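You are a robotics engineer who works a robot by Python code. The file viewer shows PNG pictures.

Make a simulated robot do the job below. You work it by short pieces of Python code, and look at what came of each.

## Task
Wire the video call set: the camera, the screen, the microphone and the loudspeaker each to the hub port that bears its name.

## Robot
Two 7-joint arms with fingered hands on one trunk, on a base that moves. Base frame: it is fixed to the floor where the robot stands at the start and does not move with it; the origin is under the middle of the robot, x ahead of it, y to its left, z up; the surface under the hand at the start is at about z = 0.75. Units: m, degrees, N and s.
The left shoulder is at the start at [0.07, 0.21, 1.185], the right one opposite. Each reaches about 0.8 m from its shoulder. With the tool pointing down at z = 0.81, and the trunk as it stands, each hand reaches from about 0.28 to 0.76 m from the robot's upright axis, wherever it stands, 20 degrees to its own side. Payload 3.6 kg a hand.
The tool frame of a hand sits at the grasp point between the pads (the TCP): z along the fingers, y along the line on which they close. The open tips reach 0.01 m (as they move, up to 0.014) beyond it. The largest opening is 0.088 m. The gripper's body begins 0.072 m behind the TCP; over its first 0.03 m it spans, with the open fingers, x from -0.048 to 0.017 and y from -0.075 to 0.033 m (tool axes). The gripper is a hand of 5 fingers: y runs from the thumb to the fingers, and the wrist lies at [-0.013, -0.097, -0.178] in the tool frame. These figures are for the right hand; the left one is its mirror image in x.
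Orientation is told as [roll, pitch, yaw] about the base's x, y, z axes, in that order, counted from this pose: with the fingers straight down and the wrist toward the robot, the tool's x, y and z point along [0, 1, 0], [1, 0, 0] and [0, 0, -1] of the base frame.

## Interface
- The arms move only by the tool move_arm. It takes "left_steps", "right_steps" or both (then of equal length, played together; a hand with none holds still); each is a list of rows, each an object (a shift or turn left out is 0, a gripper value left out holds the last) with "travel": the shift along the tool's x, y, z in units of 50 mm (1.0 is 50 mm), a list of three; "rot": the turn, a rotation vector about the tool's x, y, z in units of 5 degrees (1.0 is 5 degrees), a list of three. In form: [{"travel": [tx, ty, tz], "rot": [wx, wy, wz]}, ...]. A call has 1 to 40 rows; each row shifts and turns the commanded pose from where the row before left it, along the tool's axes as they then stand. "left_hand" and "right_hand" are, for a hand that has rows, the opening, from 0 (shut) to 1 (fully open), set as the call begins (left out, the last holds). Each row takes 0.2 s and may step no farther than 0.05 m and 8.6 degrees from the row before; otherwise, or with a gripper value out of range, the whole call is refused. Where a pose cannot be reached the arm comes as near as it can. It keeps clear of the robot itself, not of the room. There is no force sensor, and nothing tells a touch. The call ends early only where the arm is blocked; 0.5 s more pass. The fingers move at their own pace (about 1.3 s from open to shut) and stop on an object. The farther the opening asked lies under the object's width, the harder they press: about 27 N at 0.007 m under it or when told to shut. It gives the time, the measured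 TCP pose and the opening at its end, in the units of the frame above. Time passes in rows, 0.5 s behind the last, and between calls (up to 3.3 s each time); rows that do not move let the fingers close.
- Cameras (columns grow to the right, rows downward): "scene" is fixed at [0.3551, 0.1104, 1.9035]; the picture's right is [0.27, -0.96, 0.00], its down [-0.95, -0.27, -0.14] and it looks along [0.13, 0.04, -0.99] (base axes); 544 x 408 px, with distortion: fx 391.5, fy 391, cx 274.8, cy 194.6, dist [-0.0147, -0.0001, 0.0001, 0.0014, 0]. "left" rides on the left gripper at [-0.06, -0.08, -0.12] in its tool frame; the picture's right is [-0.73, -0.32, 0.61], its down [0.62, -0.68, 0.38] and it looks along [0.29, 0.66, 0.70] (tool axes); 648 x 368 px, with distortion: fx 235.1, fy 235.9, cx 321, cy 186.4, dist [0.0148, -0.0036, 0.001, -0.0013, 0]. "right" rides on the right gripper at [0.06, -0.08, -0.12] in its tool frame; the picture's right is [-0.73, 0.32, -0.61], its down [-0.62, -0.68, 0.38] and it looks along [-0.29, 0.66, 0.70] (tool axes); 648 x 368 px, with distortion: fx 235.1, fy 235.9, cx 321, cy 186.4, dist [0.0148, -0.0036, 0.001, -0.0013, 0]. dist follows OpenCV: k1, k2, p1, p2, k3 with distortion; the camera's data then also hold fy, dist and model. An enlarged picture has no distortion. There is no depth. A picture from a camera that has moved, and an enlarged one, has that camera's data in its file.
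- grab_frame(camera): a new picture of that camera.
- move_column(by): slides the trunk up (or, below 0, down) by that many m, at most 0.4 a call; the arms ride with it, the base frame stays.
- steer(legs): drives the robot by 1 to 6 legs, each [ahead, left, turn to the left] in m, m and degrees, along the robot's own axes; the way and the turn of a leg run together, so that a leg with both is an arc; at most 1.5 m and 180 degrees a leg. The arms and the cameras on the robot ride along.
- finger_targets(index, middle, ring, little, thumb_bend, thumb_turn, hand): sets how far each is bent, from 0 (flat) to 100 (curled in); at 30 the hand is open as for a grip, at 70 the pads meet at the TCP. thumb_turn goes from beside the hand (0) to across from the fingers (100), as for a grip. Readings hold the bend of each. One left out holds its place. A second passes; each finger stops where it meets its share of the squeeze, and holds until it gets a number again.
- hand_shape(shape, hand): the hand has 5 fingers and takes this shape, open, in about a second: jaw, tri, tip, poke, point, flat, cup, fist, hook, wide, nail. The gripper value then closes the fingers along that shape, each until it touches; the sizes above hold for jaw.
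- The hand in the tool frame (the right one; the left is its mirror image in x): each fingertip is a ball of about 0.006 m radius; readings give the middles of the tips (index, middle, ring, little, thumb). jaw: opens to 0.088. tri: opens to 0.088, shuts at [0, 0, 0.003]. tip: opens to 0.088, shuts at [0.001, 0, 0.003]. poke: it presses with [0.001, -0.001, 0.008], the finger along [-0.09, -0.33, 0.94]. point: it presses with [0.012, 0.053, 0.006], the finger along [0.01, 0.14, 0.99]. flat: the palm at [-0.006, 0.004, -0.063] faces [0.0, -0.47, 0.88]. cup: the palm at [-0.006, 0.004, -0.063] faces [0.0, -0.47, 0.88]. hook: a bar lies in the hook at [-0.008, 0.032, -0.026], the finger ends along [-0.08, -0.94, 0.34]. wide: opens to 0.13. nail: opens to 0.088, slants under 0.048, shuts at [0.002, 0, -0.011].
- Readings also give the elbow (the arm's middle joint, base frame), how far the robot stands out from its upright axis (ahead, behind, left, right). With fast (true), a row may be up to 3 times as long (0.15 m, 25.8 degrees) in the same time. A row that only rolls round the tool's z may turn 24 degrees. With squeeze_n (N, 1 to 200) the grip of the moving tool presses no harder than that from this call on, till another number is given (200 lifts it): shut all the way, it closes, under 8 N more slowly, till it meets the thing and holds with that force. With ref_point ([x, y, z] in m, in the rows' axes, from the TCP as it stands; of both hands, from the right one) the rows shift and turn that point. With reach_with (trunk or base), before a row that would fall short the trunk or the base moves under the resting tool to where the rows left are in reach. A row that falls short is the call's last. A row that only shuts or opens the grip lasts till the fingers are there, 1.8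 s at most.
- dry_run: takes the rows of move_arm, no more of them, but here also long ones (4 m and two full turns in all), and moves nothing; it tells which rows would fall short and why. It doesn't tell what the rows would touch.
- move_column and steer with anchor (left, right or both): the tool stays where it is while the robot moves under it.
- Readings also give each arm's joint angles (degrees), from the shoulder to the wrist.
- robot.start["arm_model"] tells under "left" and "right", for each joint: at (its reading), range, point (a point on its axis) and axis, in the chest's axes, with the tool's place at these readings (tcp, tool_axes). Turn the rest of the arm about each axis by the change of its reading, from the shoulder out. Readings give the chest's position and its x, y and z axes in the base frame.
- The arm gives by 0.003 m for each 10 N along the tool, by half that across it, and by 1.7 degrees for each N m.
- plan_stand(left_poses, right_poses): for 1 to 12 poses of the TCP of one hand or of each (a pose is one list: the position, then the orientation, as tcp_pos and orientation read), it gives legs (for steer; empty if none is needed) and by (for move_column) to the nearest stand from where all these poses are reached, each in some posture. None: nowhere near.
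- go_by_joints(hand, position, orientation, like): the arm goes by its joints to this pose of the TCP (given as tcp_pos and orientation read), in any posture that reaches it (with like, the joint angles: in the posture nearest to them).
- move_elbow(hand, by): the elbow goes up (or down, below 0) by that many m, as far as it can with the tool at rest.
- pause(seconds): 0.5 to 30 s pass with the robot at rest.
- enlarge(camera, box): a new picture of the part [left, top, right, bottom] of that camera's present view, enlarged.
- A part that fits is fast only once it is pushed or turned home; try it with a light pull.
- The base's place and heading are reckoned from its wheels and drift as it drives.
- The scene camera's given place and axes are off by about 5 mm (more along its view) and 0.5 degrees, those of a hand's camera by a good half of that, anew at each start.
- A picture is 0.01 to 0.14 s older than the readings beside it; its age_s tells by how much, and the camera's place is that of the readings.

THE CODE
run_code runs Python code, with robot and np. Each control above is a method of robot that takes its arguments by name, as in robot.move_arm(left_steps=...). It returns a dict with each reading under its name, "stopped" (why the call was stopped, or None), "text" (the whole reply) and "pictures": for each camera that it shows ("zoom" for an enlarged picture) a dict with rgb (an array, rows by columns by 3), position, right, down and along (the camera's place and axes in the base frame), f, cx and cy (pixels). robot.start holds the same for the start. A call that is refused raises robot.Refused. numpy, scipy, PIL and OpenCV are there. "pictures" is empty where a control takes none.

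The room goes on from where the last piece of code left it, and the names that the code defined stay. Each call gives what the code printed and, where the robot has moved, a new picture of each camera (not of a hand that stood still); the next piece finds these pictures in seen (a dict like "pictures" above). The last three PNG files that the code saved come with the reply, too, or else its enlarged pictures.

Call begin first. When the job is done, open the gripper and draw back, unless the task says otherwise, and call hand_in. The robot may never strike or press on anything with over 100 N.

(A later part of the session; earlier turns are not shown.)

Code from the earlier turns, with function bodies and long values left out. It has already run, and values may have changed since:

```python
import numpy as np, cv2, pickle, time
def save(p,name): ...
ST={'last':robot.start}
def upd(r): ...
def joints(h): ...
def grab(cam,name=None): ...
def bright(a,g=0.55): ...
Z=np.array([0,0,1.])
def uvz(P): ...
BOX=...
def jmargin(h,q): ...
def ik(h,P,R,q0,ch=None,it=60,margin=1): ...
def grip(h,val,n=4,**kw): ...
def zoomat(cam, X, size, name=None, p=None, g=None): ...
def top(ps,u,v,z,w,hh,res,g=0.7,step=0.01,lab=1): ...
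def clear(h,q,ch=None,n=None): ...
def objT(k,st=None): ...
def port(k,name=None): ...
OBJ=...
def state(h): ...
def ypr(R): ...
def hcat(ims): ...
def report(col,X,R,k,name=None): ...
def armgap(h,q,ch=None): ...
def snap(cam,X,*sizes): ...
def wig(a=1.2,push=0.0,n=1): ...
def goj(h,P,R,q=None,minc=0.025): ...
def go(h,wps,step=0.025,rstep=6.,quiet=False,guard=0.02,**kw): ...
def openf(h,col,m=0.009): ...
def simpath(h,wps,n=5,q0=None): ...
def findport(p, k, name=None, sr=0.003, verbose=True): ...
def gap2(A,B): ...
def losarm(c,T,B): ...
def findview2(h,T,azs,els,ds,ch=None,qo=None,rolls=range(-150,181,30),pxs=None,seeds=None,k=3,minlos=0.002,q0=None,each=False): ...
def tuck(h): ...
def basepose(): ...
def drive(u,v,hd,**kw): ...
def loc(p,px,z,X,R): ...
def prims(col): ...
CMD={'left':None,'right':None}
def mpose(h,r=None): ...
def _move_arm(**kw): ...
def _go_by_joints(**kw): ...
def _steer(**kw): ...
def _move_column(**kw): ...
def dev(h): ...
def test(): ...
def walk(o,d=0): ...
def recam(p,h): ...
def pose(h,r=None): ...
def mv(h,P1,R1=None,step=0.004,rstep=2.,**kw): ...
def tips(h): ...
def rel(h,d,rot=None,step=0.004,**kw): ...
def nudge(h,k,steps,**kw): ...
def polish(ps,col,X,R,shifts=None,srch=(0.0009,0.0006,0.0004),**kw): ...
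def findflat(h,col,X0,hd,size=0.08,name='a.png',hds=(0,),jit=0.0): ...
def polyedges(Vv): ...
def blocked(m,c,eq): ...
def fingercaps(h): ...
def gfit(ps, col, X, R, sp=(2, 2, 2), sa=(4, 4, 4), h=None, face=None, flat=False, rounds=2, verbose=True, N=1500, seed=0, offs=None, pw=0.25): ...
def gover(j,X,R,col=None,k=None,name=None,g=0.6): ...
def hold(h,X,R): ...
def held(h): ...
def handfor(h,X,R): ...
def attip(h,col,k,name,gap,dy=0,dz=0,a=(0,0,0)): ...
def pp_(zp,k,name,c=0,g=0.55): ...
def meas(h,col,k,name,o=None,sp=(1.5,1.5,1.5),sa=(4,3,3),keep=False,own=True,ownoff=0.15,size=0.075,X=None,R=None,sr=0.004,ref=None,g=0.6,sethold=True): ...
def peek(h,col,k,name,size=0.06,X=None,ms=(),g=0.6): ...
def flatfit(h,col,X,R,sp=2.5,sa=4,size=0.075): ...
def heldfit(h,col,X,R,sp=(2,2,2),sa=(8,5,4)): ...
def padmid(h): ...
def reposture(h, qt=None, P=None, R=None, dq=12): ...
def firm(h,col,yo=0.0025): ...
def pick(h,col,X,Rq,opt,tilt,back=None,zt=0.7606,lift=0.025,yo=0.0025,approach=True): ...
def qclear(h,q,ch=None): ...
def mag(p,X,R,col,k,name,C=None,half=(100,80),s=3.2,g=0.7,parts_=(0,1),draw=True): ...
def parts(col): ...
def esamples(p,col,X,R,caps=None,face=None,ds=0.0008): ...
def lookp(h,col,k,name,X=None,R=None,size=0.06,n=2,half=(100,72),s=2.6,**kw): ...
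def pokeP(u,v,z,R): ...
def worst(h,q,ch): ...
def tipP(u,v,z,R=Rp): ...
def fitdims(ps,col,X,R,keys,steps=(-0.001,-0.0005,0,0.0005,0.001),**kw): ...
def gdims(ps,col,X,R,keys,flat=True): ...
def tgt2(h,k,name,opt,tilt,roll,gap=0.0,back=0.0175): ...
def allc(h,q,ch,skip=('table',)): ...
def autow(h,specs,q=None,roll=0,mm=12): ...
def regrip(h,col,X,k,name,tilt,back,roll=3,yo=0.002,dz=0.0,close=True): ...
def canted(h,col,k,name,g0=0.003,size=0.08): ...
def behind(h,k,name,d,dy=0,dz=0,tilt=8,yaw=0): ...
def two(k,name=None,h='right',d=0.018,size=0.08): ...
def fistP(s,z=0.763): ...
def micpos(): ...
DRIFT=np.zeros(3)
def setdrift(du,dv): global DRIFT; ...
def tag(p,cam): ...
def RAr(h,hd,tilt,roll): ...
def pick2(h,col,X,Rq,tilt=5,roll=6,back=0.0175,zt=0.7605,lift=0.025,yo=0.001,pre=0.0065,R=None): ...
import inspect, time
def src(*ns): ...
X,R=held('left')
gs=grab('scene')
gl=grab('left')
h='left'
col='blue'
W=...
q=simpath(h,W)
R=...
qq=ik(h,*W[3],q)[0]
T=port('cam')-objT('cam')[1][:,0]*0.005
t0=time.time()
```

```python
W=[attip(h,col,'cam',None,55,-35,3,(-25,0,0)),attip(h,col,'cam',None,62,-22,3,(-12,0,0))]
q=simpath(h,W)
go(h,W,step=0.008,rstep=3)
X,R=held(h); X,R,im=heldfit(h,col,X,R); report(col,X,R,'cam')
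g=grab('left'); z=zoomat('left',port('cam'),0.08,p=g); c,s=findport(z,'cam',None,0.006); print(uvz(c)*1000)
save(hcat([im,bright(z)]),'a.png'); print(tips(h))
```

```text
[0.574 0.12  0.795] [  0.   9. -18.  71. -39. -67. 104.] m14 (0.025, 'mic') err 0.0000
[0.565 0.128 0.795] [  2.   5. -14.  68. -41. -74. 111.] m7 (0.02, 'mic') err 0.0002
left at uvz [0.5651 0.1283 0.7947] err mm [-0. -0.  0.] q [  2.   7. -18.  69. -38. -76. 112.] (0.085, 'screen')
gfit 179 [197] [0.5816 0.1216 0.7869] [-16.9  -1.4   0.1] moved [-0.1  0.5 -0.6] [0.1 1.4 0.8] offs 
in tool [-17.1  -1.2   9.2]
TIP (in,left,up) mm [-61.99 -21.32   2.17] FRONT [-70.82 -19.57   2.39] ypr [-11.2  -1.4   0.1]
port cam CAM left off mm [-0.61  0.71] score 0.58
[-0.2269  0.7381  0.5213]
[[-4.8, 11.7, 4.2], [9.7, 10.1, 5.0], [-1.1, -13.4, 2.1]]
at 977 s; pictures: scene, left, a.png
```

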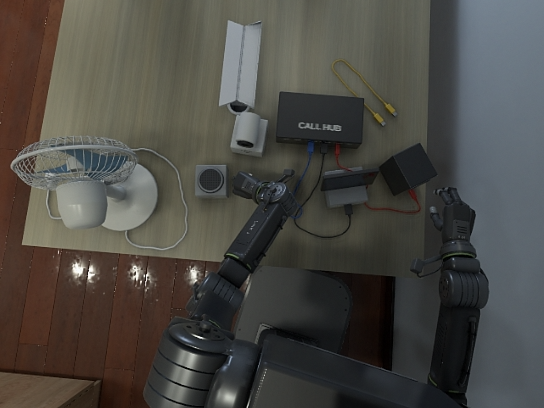

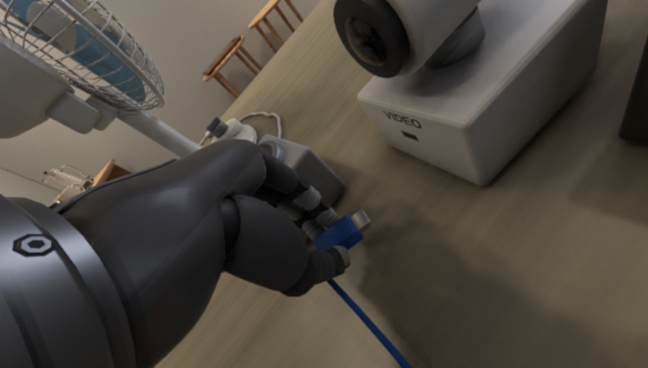

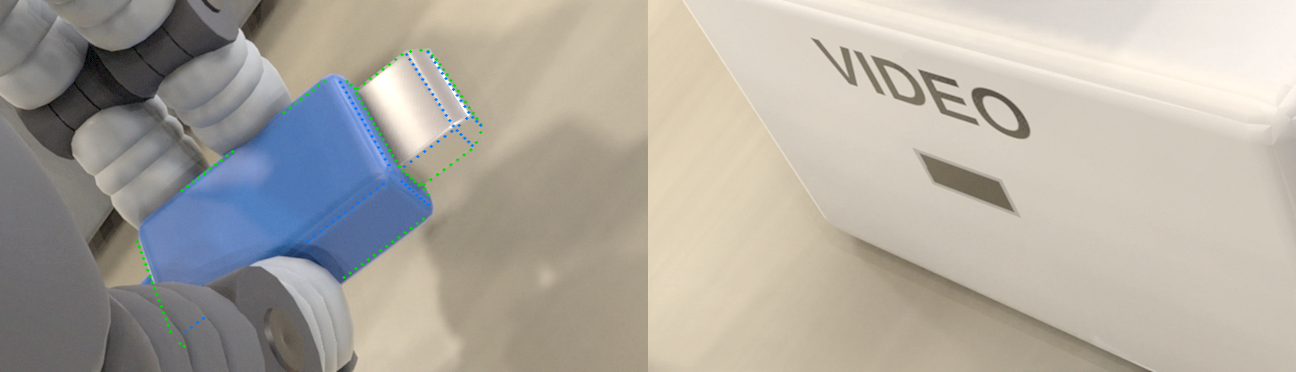

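```python
vs=findview2('right',T,[-112,-120,-128],[12,18,26],[0.2,0.24,0.28,0.32],qo=qq,k=12,each=True,rolls=range(-165,181,15),seeds=[np.array([25,17,-80,72,-60,35,-26.]),np.array([-11,-11,-20,62,67,-28,30.])])
```

```text
0.94 (-128, 18, 0.32, -165, (120, 280)) tcp [0.46  0.049 0.857] [ 30.   4. -90.  59. -66.  23. -26.] (0.067, 'screen') gap 0.060
0.94 (-128, 12, 0.32, -150, (120, 280)) tcp [0.464 0.044 0.862] [ 21.   1. -72.  48. -55.  40. -43.] (0.047, 'screenbase') gap 0.065
0.93 (-128, 26, 0.32, 165, (110, 150)) tcp [0.455 0.06  0.892] [ 26.   7. -85.  67. -78.  20. -46.] (0.059, 'screen') gap 0.052
0.81 (-120, 18, 0.32, -165, (120, 280)) tcp [0.473 0.024 0.857] [ 31.   4. -83.  53. -66.  38. -34.] (0.038, 'screen') gap 0.061
0.70 (-120, 26, 0.32, 135, (220, 80)) tcp [0.47  0.02  0.853] [ 15. -14. -18.  30.  75. -56.  35.] (0.032, 'screen') gap 0.076
0.44 (-120, 12, 0.32, 165, (110, 150)) tcp [0.457 0.016 0.845] [ 20. -16.  -6.  15.  73. -65.  70.] (0.025, 'screenbase') gap 0.094
at 977 s; pictures: none, as the robot has not moved
```

```python
W=[attip(h,col,'cam',None,35,-8,1,(-5,0,0)),attip(h,col,'cam',None,20,0.5,0.5),attip(h,col,'cam',None,14,0.5,0.5)]
go(h,W,step=0.006,rstep=2)
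print(dev(h))
P,R,q=vs[0]; print(qclear('right',q))
goj('right',P,R,q)
X,R=meas(h,col,'cam',None)
```

```text
left at uvz [0.6135 0.1402 0.7924] err mm [ 0. -0. -0.] q [ 16.   4. -13.  50. -38. -75. 120.] (0.068, 'cambarrel')
(array([-0.5, -0.6, -0.5]), array([ 0.04,  0.06, -0.18]))
(0.046, 'arm')
right goj legs 2 (0.03, 'arm') uvz [0.4597 0.0493 0.8573] q [ 30.   5. -92.  61. -65.  22. -26.] dq 1 (0.048, 'arm')
port cam CAM right off mm [1.12 0.69] score 0.90
gfit 314 [157, 209] [0.6314 0.1365 0.7853] [-6.1  1.4  1.5] moved [ 0.3 -0.3  0.3] [ 1.5 -1.4 -0.3] offs [ 0.   0.  -0.1  0. ]
TIP (in,left,up) mm [-13.69   0.16   1.07] FRONT [-22.69   0.22   0.85] ypr [-0.4  1.4  1.5]
in tool [-17.4  -1.4   8.9]
at 984 s; pictures: scene, right, left, a.png
```

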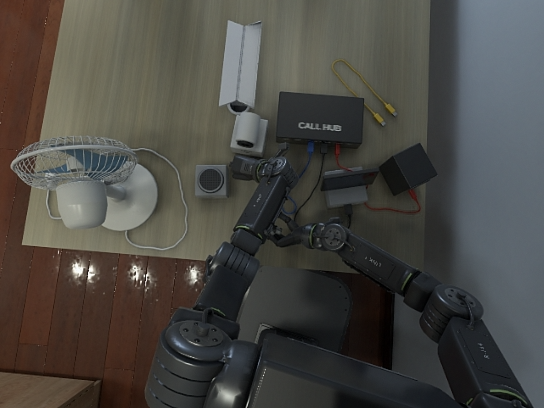

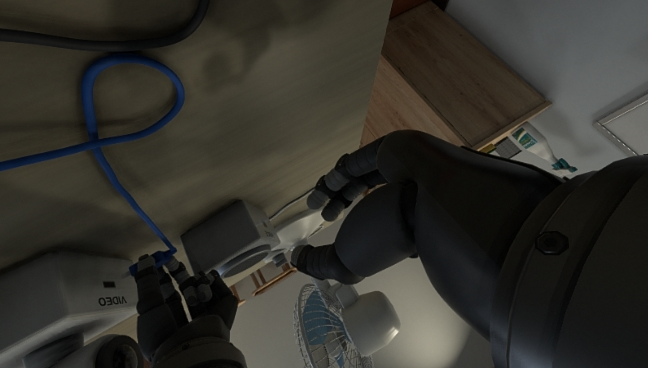

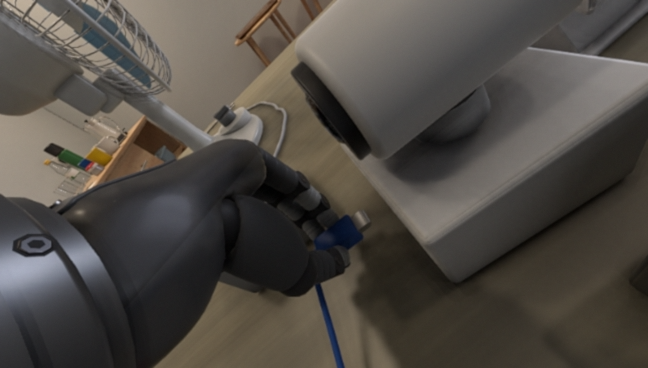

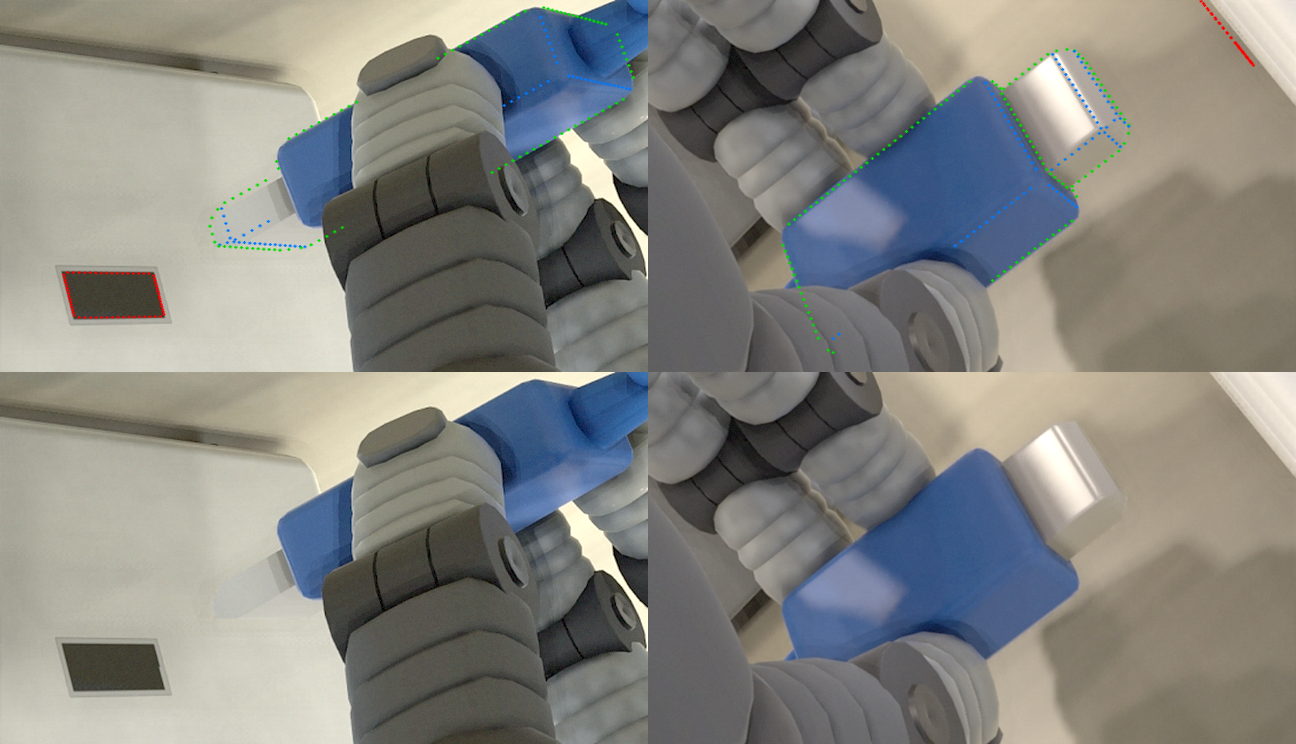

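```python
mv(h,*attip(h,col,'cam',None,4,0.2,0.2),0.003)
X,R=meas(h,col,'cam',None,keep=False)
z=zoomat('left',port('cam'),0.1); O,Ro=objT('cam')
print('own cam rel. face',Ro.T@(z['position']-port('cam'))*1000)
src('regview'); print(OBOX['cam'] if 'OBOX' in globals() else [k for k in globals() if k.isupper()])
save(bright(z),'b.png')
```

```text
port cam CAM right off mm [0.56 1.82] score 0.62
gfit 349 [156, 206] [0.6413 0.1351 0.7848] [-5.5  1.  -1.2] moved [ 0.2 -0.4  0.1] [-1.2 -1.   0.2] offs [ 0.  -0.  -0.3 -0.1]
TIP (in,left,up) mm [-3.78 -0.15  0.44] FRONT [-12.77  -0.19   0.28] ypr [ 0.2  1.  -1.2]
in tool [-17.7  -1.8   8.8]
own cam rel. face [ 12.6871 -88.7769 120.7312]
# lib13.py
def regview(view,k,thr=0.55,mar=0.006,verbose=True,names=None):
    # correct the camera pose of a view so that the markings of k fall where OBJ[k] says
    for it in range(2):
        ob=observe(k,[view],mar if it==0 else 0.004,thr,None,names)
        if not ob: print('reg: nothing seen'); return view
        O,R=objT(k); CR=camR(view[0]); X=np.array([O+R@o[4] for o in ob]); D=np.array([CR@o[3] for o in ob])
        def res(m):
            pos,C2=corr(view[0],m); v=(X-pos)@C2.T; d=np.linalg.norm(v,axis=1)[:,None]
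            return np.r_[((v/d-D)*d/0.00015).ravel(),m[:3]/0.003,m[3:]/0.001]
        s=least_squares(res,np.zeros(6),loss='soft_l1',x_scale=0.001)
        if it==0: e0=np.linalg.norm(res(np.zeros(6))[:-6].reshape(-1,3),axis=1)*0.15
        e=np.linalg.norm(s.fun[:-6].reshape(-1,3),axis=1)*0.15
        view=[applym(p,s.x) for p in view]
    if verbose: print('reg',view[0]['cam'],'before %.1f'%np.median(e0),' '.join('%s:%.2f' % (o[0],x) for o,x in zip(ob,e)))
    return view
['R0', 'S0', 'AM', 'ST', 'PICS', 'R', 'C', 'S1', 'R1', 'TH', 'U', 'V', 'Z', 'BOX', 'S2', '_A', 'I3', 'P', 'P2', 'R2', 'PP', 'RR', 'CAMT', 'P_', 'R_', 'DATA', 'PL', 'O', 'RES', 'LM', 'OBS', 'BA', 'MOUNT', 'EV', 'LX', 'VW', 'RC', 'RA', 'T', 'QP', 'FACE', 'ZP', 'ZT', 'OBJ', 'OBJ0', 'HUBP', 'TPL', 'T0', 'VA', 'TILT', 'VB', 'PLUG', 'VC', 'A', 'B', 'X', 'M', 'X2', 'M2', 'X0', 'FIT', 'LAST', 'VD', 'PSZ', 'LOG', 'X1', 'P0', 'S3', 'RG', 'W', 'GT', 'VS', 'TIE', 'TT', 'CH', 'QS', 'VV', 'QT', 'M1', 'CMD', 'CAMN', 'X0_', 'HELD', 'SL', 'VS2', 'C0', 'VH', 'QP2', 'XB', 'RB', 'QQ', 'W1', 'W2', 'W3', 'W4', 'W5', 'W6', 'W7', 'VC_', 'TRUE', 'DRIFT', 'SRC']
at 985 s; pictures: scene, left, a.png, b.png
```

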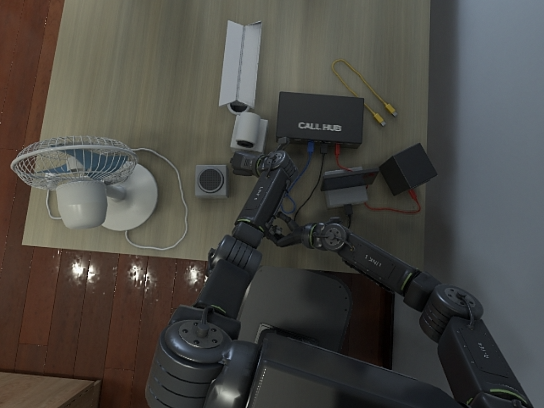

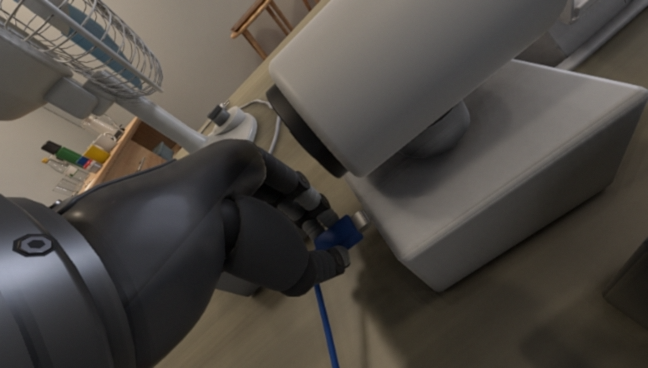

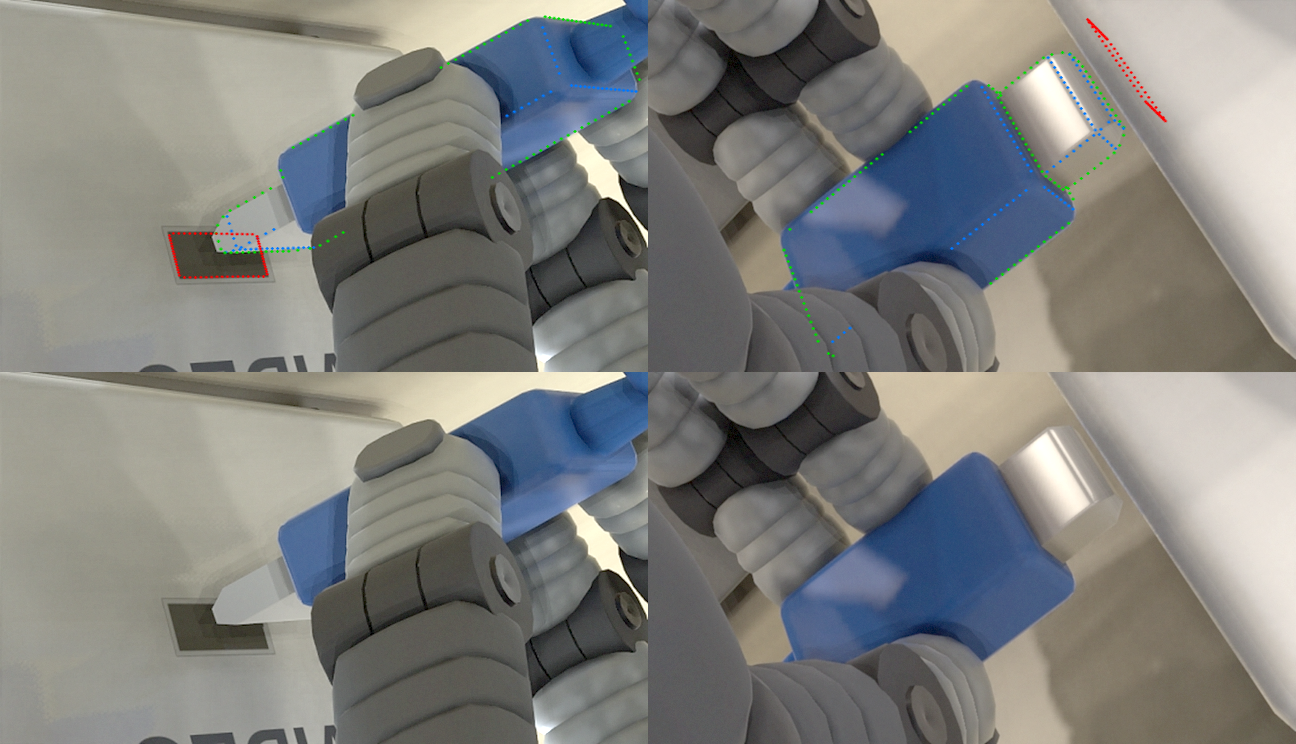

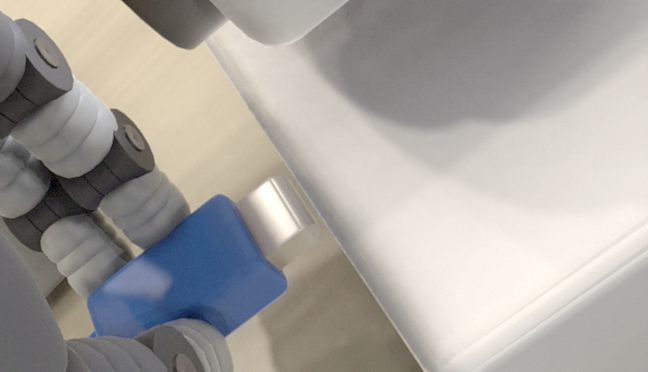

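```python
mv(h,*attip(h,col,'cam',None,0.8,0.1,0.0),0.0015)
a=lookp(h,col,'cam',None); print(dev(h))
nudge(h,'cam',[(1,0,0)]*5)
b=lookp(h,col,'cam',None); save(hcat([a,b]),'a.png')
```

```text
(array([ 0.3, -2. , -0.7]), array([-0.21,  0.11, -0.03]))
nudge [5 0 0] lag [-1.1 -0.3 -0.3] [-0.2  0.1  0.1] [[-4.8, 11.7, 4.2], [9.7, 10.1, 5.0], [0.3, -14.2, 1.8]]
at 988 s; pictures: scene, left, a.png
```

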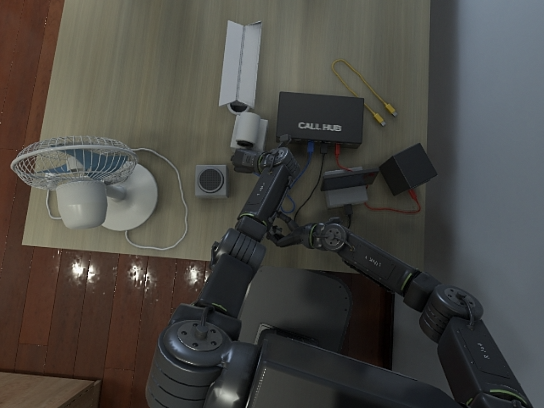

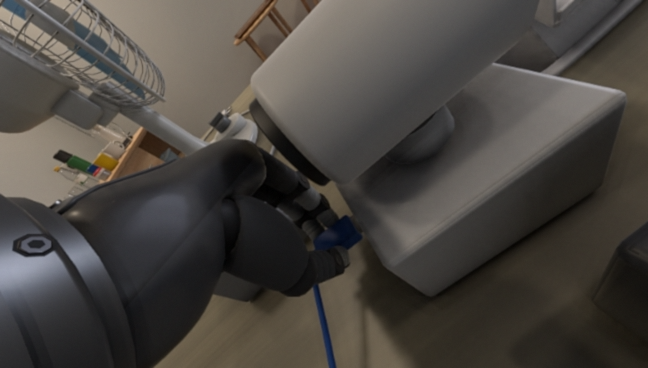

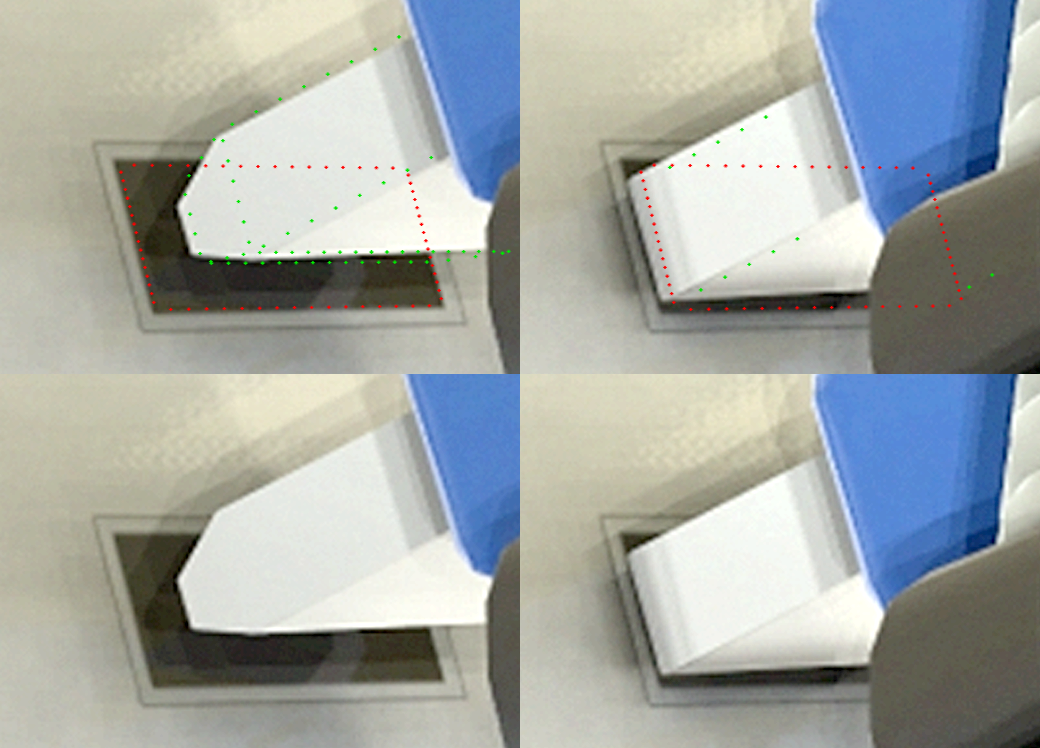

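```python
nudge(h,'cam',[(0,0.5,0)]+wig(0.7,2.5,1))
b=lookp(h,col,'cam',None); c=canted(h,col,'cam',None,0.005)
zl=zoomat('left',port('cam')-Ro[:,0]*0.012,0.07)
save(hcat([b,np.vstack([c,bright(zl)])]),'a.png')
```

```text
nudge [ 2.5  0.5 -0. ] lag [-1.5 -0.3 -0.8] [-0.2  0.1 -0. ] [[-4.8, 11.7, 4.2], [9.7, 10.1, 5.0], [0.3, -14.2, 1.8]]
TIP (in,left,up) mm [ 3.13 -0.04 -0.06] FRONT [-5.87  0.02 -0.06] ypr [-0.4 -0.   1.4]
at 990 s; pictures: scene, a.png
```

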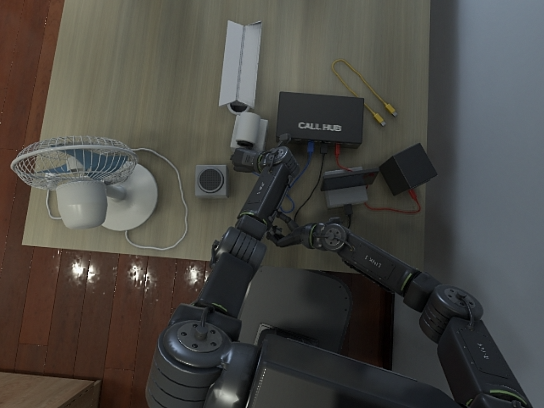

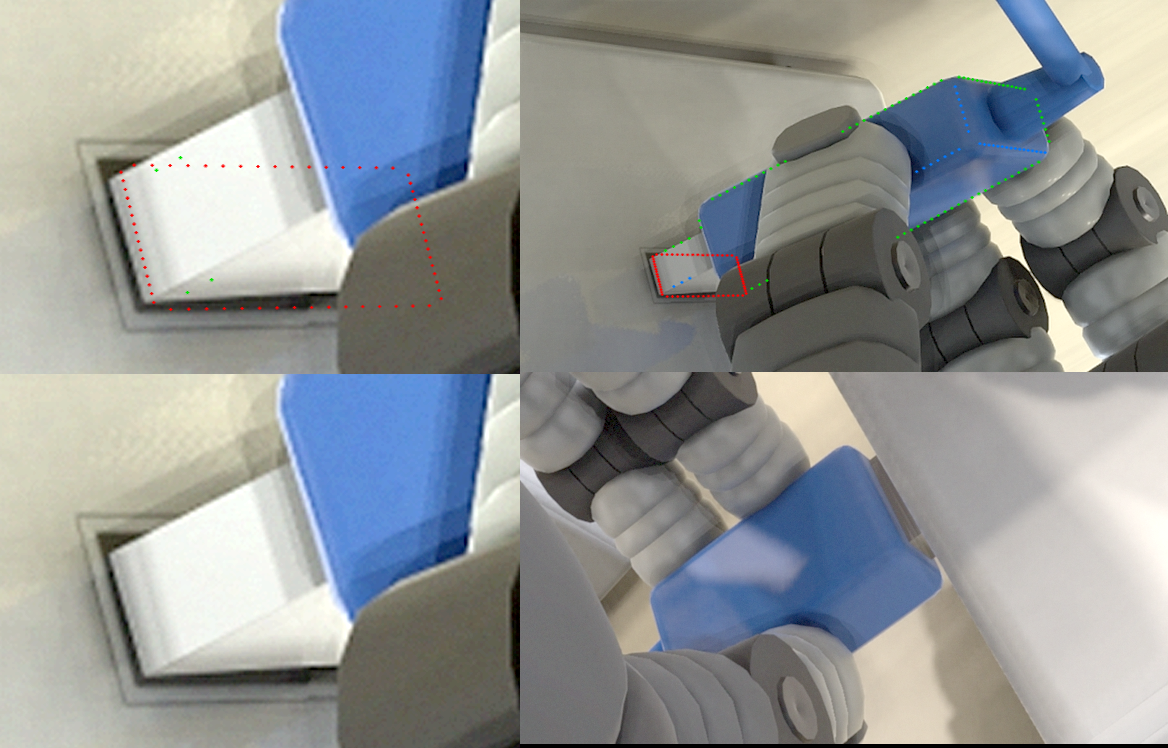

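```python
nudge(h,'cam',wig(0.8,3.0,2))
b=lookp(h,col,'cam',None); c=canted(h,col,'cam',None,0.004)
zl=zoomat('left',port('cam')-Ro[:,0]*0.012,0.07)
save(hcat([b,np.vstack([c,bright(zl)])]),'a.png'); save(bright(grab('left')),'b.png')
```

```text
nudge [ 3.  0. -0.] lag [-2.   0.1 -0.3] [-0.1  0.3  0.1] [[-4.8, 11.7, 4.2], [9.7, 10.1, 5.0], [0.4, -14.2, 2.9]]
TIP (in,left,up) mm [ 4.64  0.06 -0.12] FRONT [-4.36  0.04 -0.03] ypr [ 0.2 -0.6  1.9]
at 993 s; pictures: scene, a.png, b.png
```

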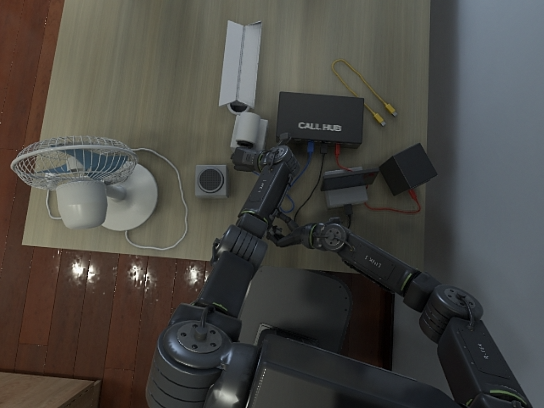

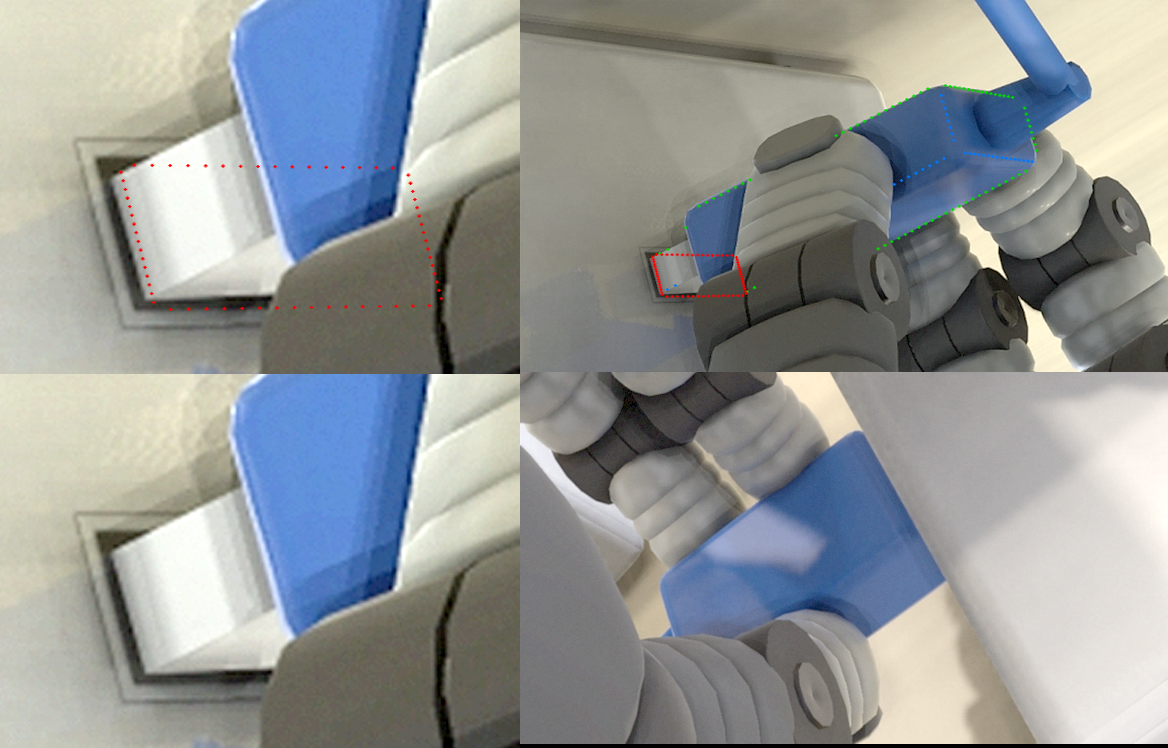

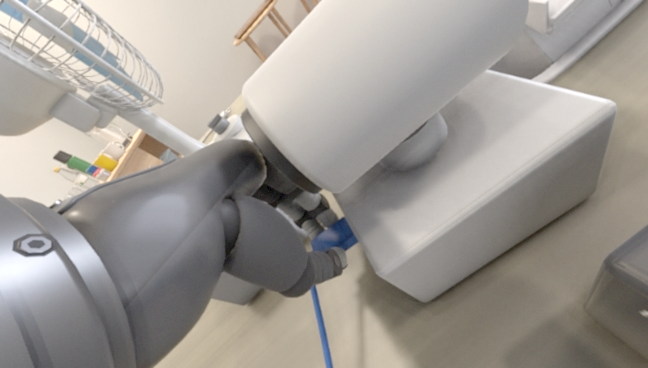

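```python
g=grab('right'); z=zoomat('right',port('cam')+Z*0.06-Ro[:,0]*0.005,0.16,p=g)
zl=zoomat('left',port('cam')+Z*0.06-Ro[:,0]*0.005,0.08)
save(hcat([bright(z)[::-1,::-1],bright(zl)]),'a.png'); save(bright(g)[::-1,::-1],'b.png'); print(BOX['cambarrel'],BOX['camera'])
```

```text
(array([0.6938, 0.13  , 0.865 ]), (0.05, 0.033, 0.035), np.float64(-5.7)) (array([0.6988, 0.1295, 0.781 ]), (0.045, 0.045, 0.03), np.float64(-5.7))
at 993 s; pictures: a.png, b.png
```

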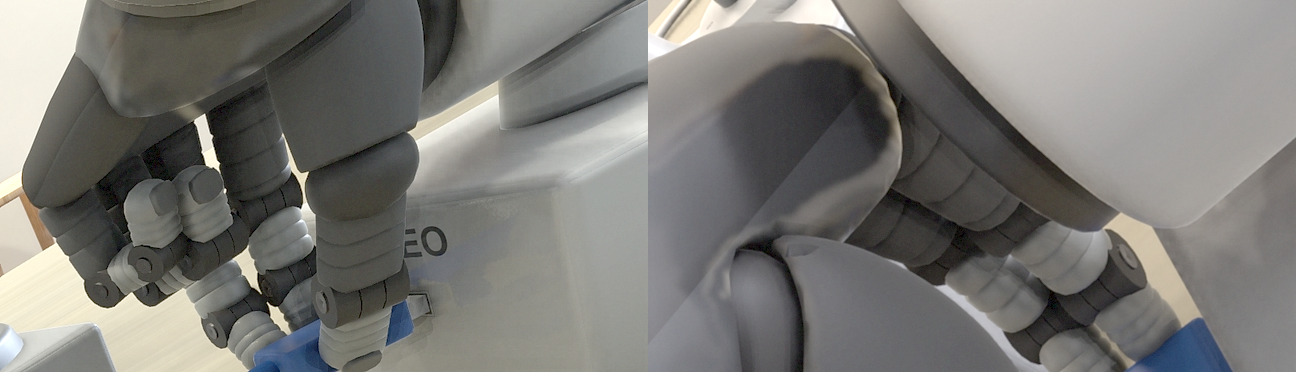

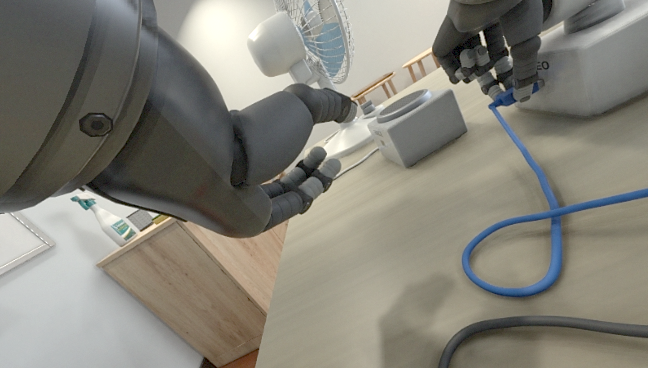

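```python
nudge(h,'cam',wig(0.8,2.5,2))
b=lookp(h,col,'cam',None); c=canted(h,col,'cam',None,0.003)
zl=zoomat('left',port('cam')+Z*0.04-Ro[:,0]*0.005,0.1)
save(hcat([b,np.vstack([c,bright(zl)])]),'a.png')
```

```text
nudge [ 2.5  0.  -0. ] lag [-3.  -1.6 -0.2] [-0.1  0.3  0.1] [[-4.8, 11.7, 4.2], [9.7, 10.1, 5.0], [2.2, -13.7, 1.4]]
TIP (in,left,up) mm [ 5.56 -0.04 -0.17] FRONT [-3.44 -0.02  0.07] ypr [-0.2 -1.5  2.2]
at 996 s; pictures: scene, a.png
```

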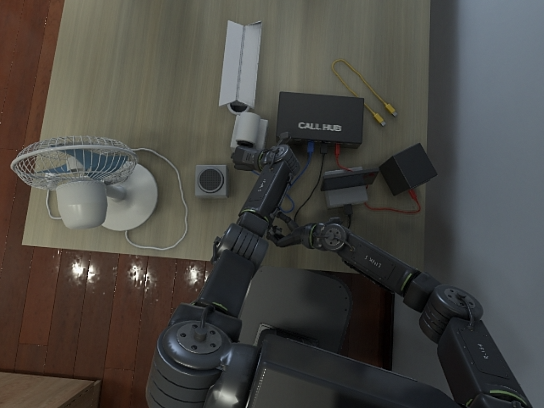

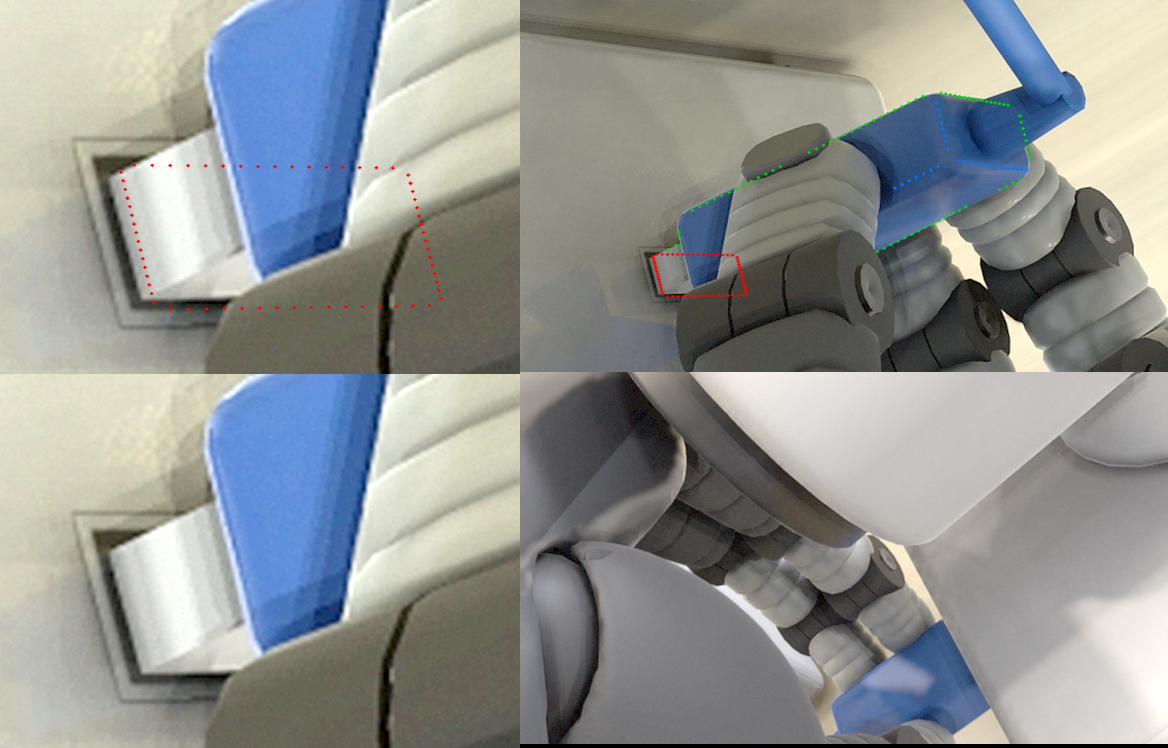

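```python
nudge(h,'cam',[(-1,0,0)]*3)
openf(h,col,0.005); print(tips(h))
nudge(h,'cam',[(-2,0,2)]*5+[(-3,0,3)]*6)
z=zoomat('right',port('cam')-Ro[:,0]*0.016,0.08); zl=zoomat('left',port('cam')-Ro[:,0]*0.016,0.08)
save(hcat([bright(z)[::-1,::-1],bright(zl)]),'a.png')
for d,dz in((39,25),(39,0),(33,0)):
    P,R=behind(h,'cam',None,d,0,dz); qq=ik(h,P,R,joints(h))[0]; print(qq.round(0),jmargin(h,qq),{k:round(v,3) for k,v in clear(h,qq).items() if v<0.06},armgap(h,qq))
```

```text
nudge [-3  0  0] lag [-0.4  0.2 -1.2] [-0.1  0.2 -0. ] [[-4.8, 11.7, 4.2], [9.7, 10.1, 5.0], [0.6, -14.1, 2.3]]
[[-5.4, 20.6, 2.3], [9.0, 20.8, 4.3], [1.3, -20.3, 2.4]]
nudge [-28   0  28] lag [-0.5 -1.1 -2.2] [-0.1  0.2 -0. ] [[-5.4, 20.6, 2.3], [9.1, 20.3, 3.0], [1.3, -20.3, 2.4]]
[ 12.   4.  -5.  62. -34. -77. 114.] 3.937478735397619 {'table': 0.052, 'camera': 0.022, 'mic': 0.024, 'cambarrel': 0.011} 0.07245531485873602
[ 15.   3.  -6.  53. -35. -72. 118.] 9.015997628851935 {'table': 0.027, 'camera': 0.02, 'mic': 0.01, 'cambarrel': 0.014} 0.0628124525038177
[ 16.   3.  -6.  51. -35. -71. 118.] 9.609580097368365 {'table': 0.027, 'camera': 0.014, 'mic': 0.011, 'cambarrel': 0.008} 0.06663976302057198
at 1000 s; pictures: scene, left, a.png
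```

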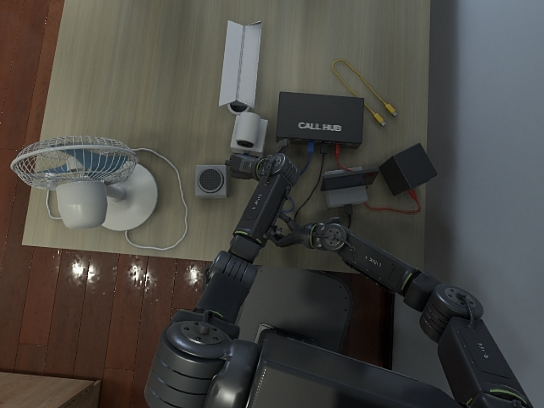

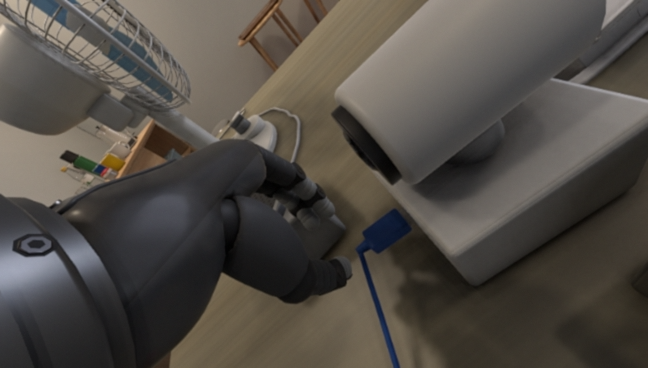

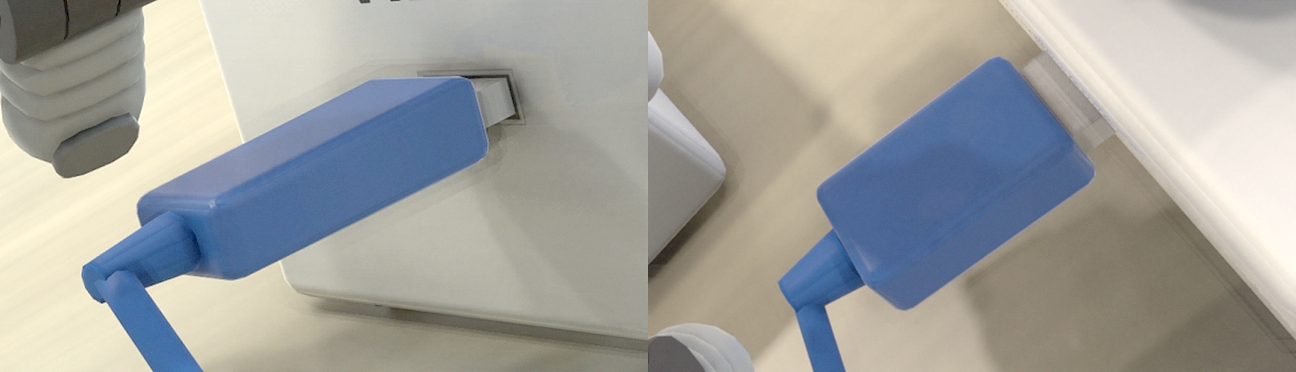

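```python
print(BOX['mic'])
P,R=behind(h,'cam',None,48,-4,52); simpath(h,[(P,R)]); go(h,[(P,R)],step=0.008,rstep=2)
upd(robot.hand_shape(shape='tip',hand=h)); grip(h,0.17,1,squeeze_n=8); print(ST['last'].get('left_finger_tips',None),tips(h))
go(h,[behind(h,'cam',None,43,0,22)],step=0.006)
z=zoomat('right',port('cam')-Ro[:,0]*0.03+Z*0.01,0.11); zl=zoomat('left',port('cam')-Ro[:,0]*0.03+Z*0.01,0.1)
save(hcat([bright(z)[::-1,::-1],bright(zl)]),'a.png'); print(dev(h))
```

```text
(array([0.5588, 0.2251, 0.787 ]), (0.045, 0.045, 0.036), np.float64(5.2))
[0.605 0.135 0.839] [  8.  -1.   1.  72. -39. -80. 106.] m1 (0.016, 'cambarrel') err 0.0001
left at uvz [0.6054 0.1348 0.8395] err mm [-0. -0. -0.] q [  7.   1.  -2.  73. -37. -81. 108.] (0.1, 'cambarrel')
None [[-1.3, 12.4, 2.6], [7.5, -3.0, -40.2], [0.2, -13.0, 2.4]]
left at uvz [0.6108 0.1383 0.8095] err mm [-0.  0. -0.] q [ 11.   1.  -2.  62. -38. -76. 113.] (0.074, 'cambarrel')
(array([ 0. , -2. , -0.8]), array([0.22, 0.18, 0.1 ]))
at 1006 s; pictures: scene, left, a.png
```

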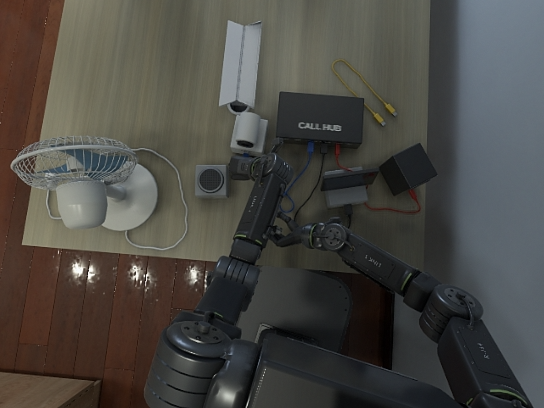

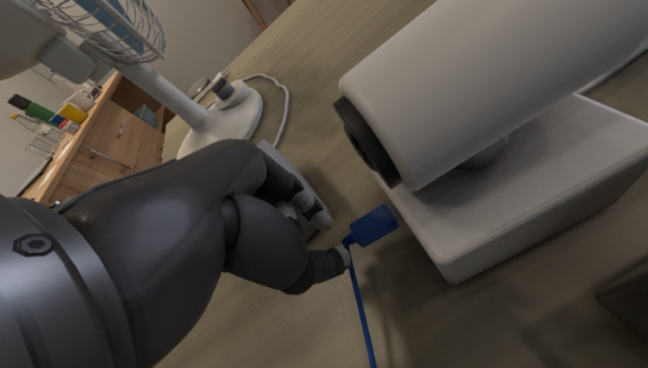

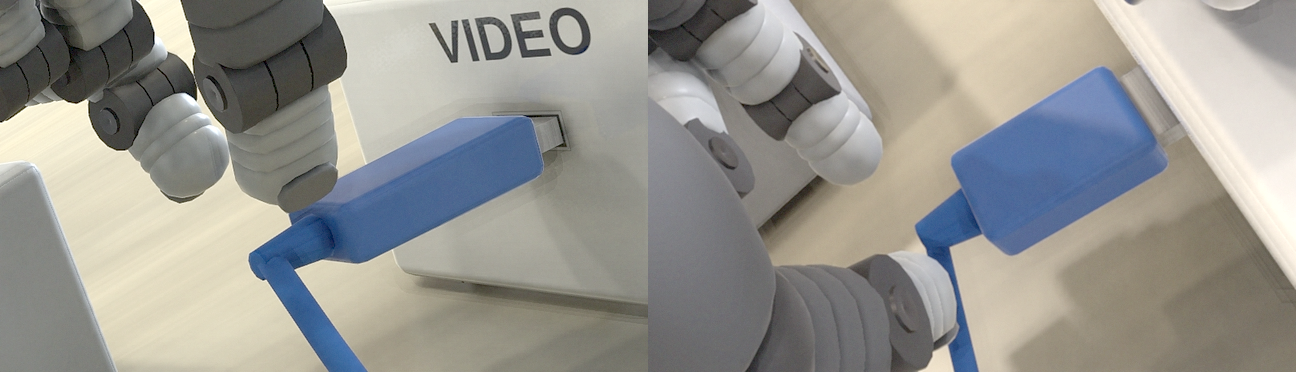

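```python
mv(h,*behind(h,'cam',None,42,0.5,0.5),0.003)
def pair():
    z=zoomat('right',port('cam')-Ro[:,0]*0.025,0.10); zl=zoomat('left',port('cam')-Ro[:,0]*0.025,0.09)
    return hcat([bright(z)[::-1,::-1],bright(zl)])
a=pair(); print(dev(h))
grip(h,0.04,1); print(tips(h)); save(np.vstack([a,pair()]),'a.png')
```

```text
(array([-1.6, -0.7, -1.7]), array([0.21, 0.08, 0.  ]))
[[-1.1, 7.3, 3.4], [6.8, -3.6, -44.4], [-0.4, -8.3, 1.8]]
at 1009 s; pictures: scene, left, a.png
```

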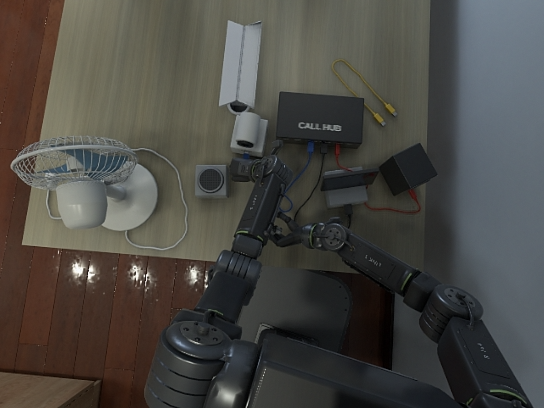

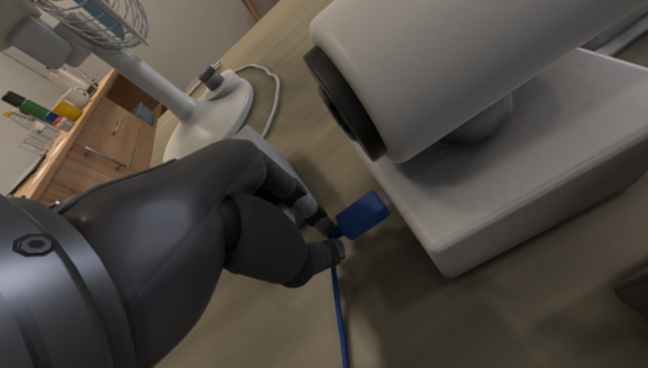

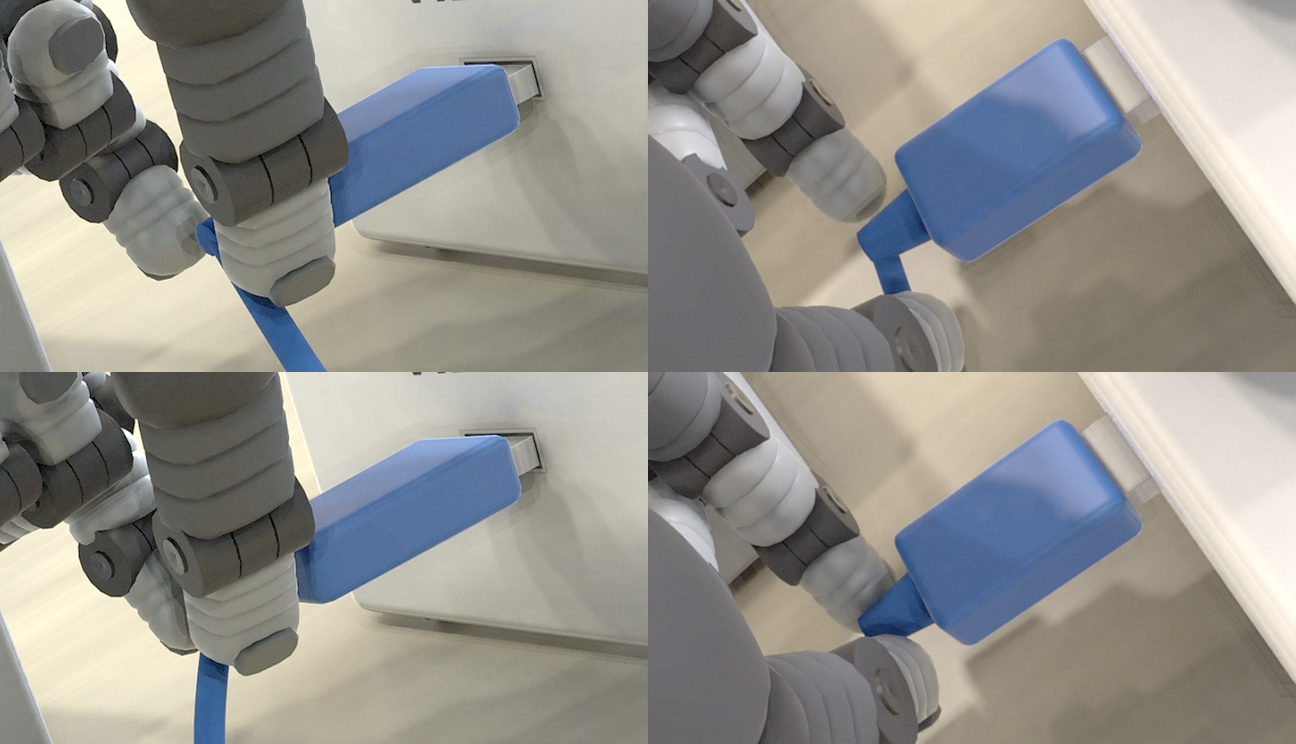

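```python
nudge(h,'cam',[(1,0,0.3)]*3+wig(0.9,5.5,2)); a=pair()
nudge(h,'cam',wig(0.6,2.5,1)); save(np.vstack([a,pair()]),'a.png')
```

```text
nudge [8.5 0.  0.9] lag [-3.2  1.  -1.4] [0.1 0.2 0.2] [[0.3, 8.8, 3.7], [6.8, -2.6, -40.7], [2.0, -8.4, 3.7]]
nudge [2.5 0.  0. ] lag [-3.9  1.  -2. ] [0.1 0.3 0.2] [[0.0, 9.4, 3.9], [6.8, -2.6, -40.7], [1.9, -6.8, 3.1]]
at 1015 s; pictures: scene, left, a.png
```

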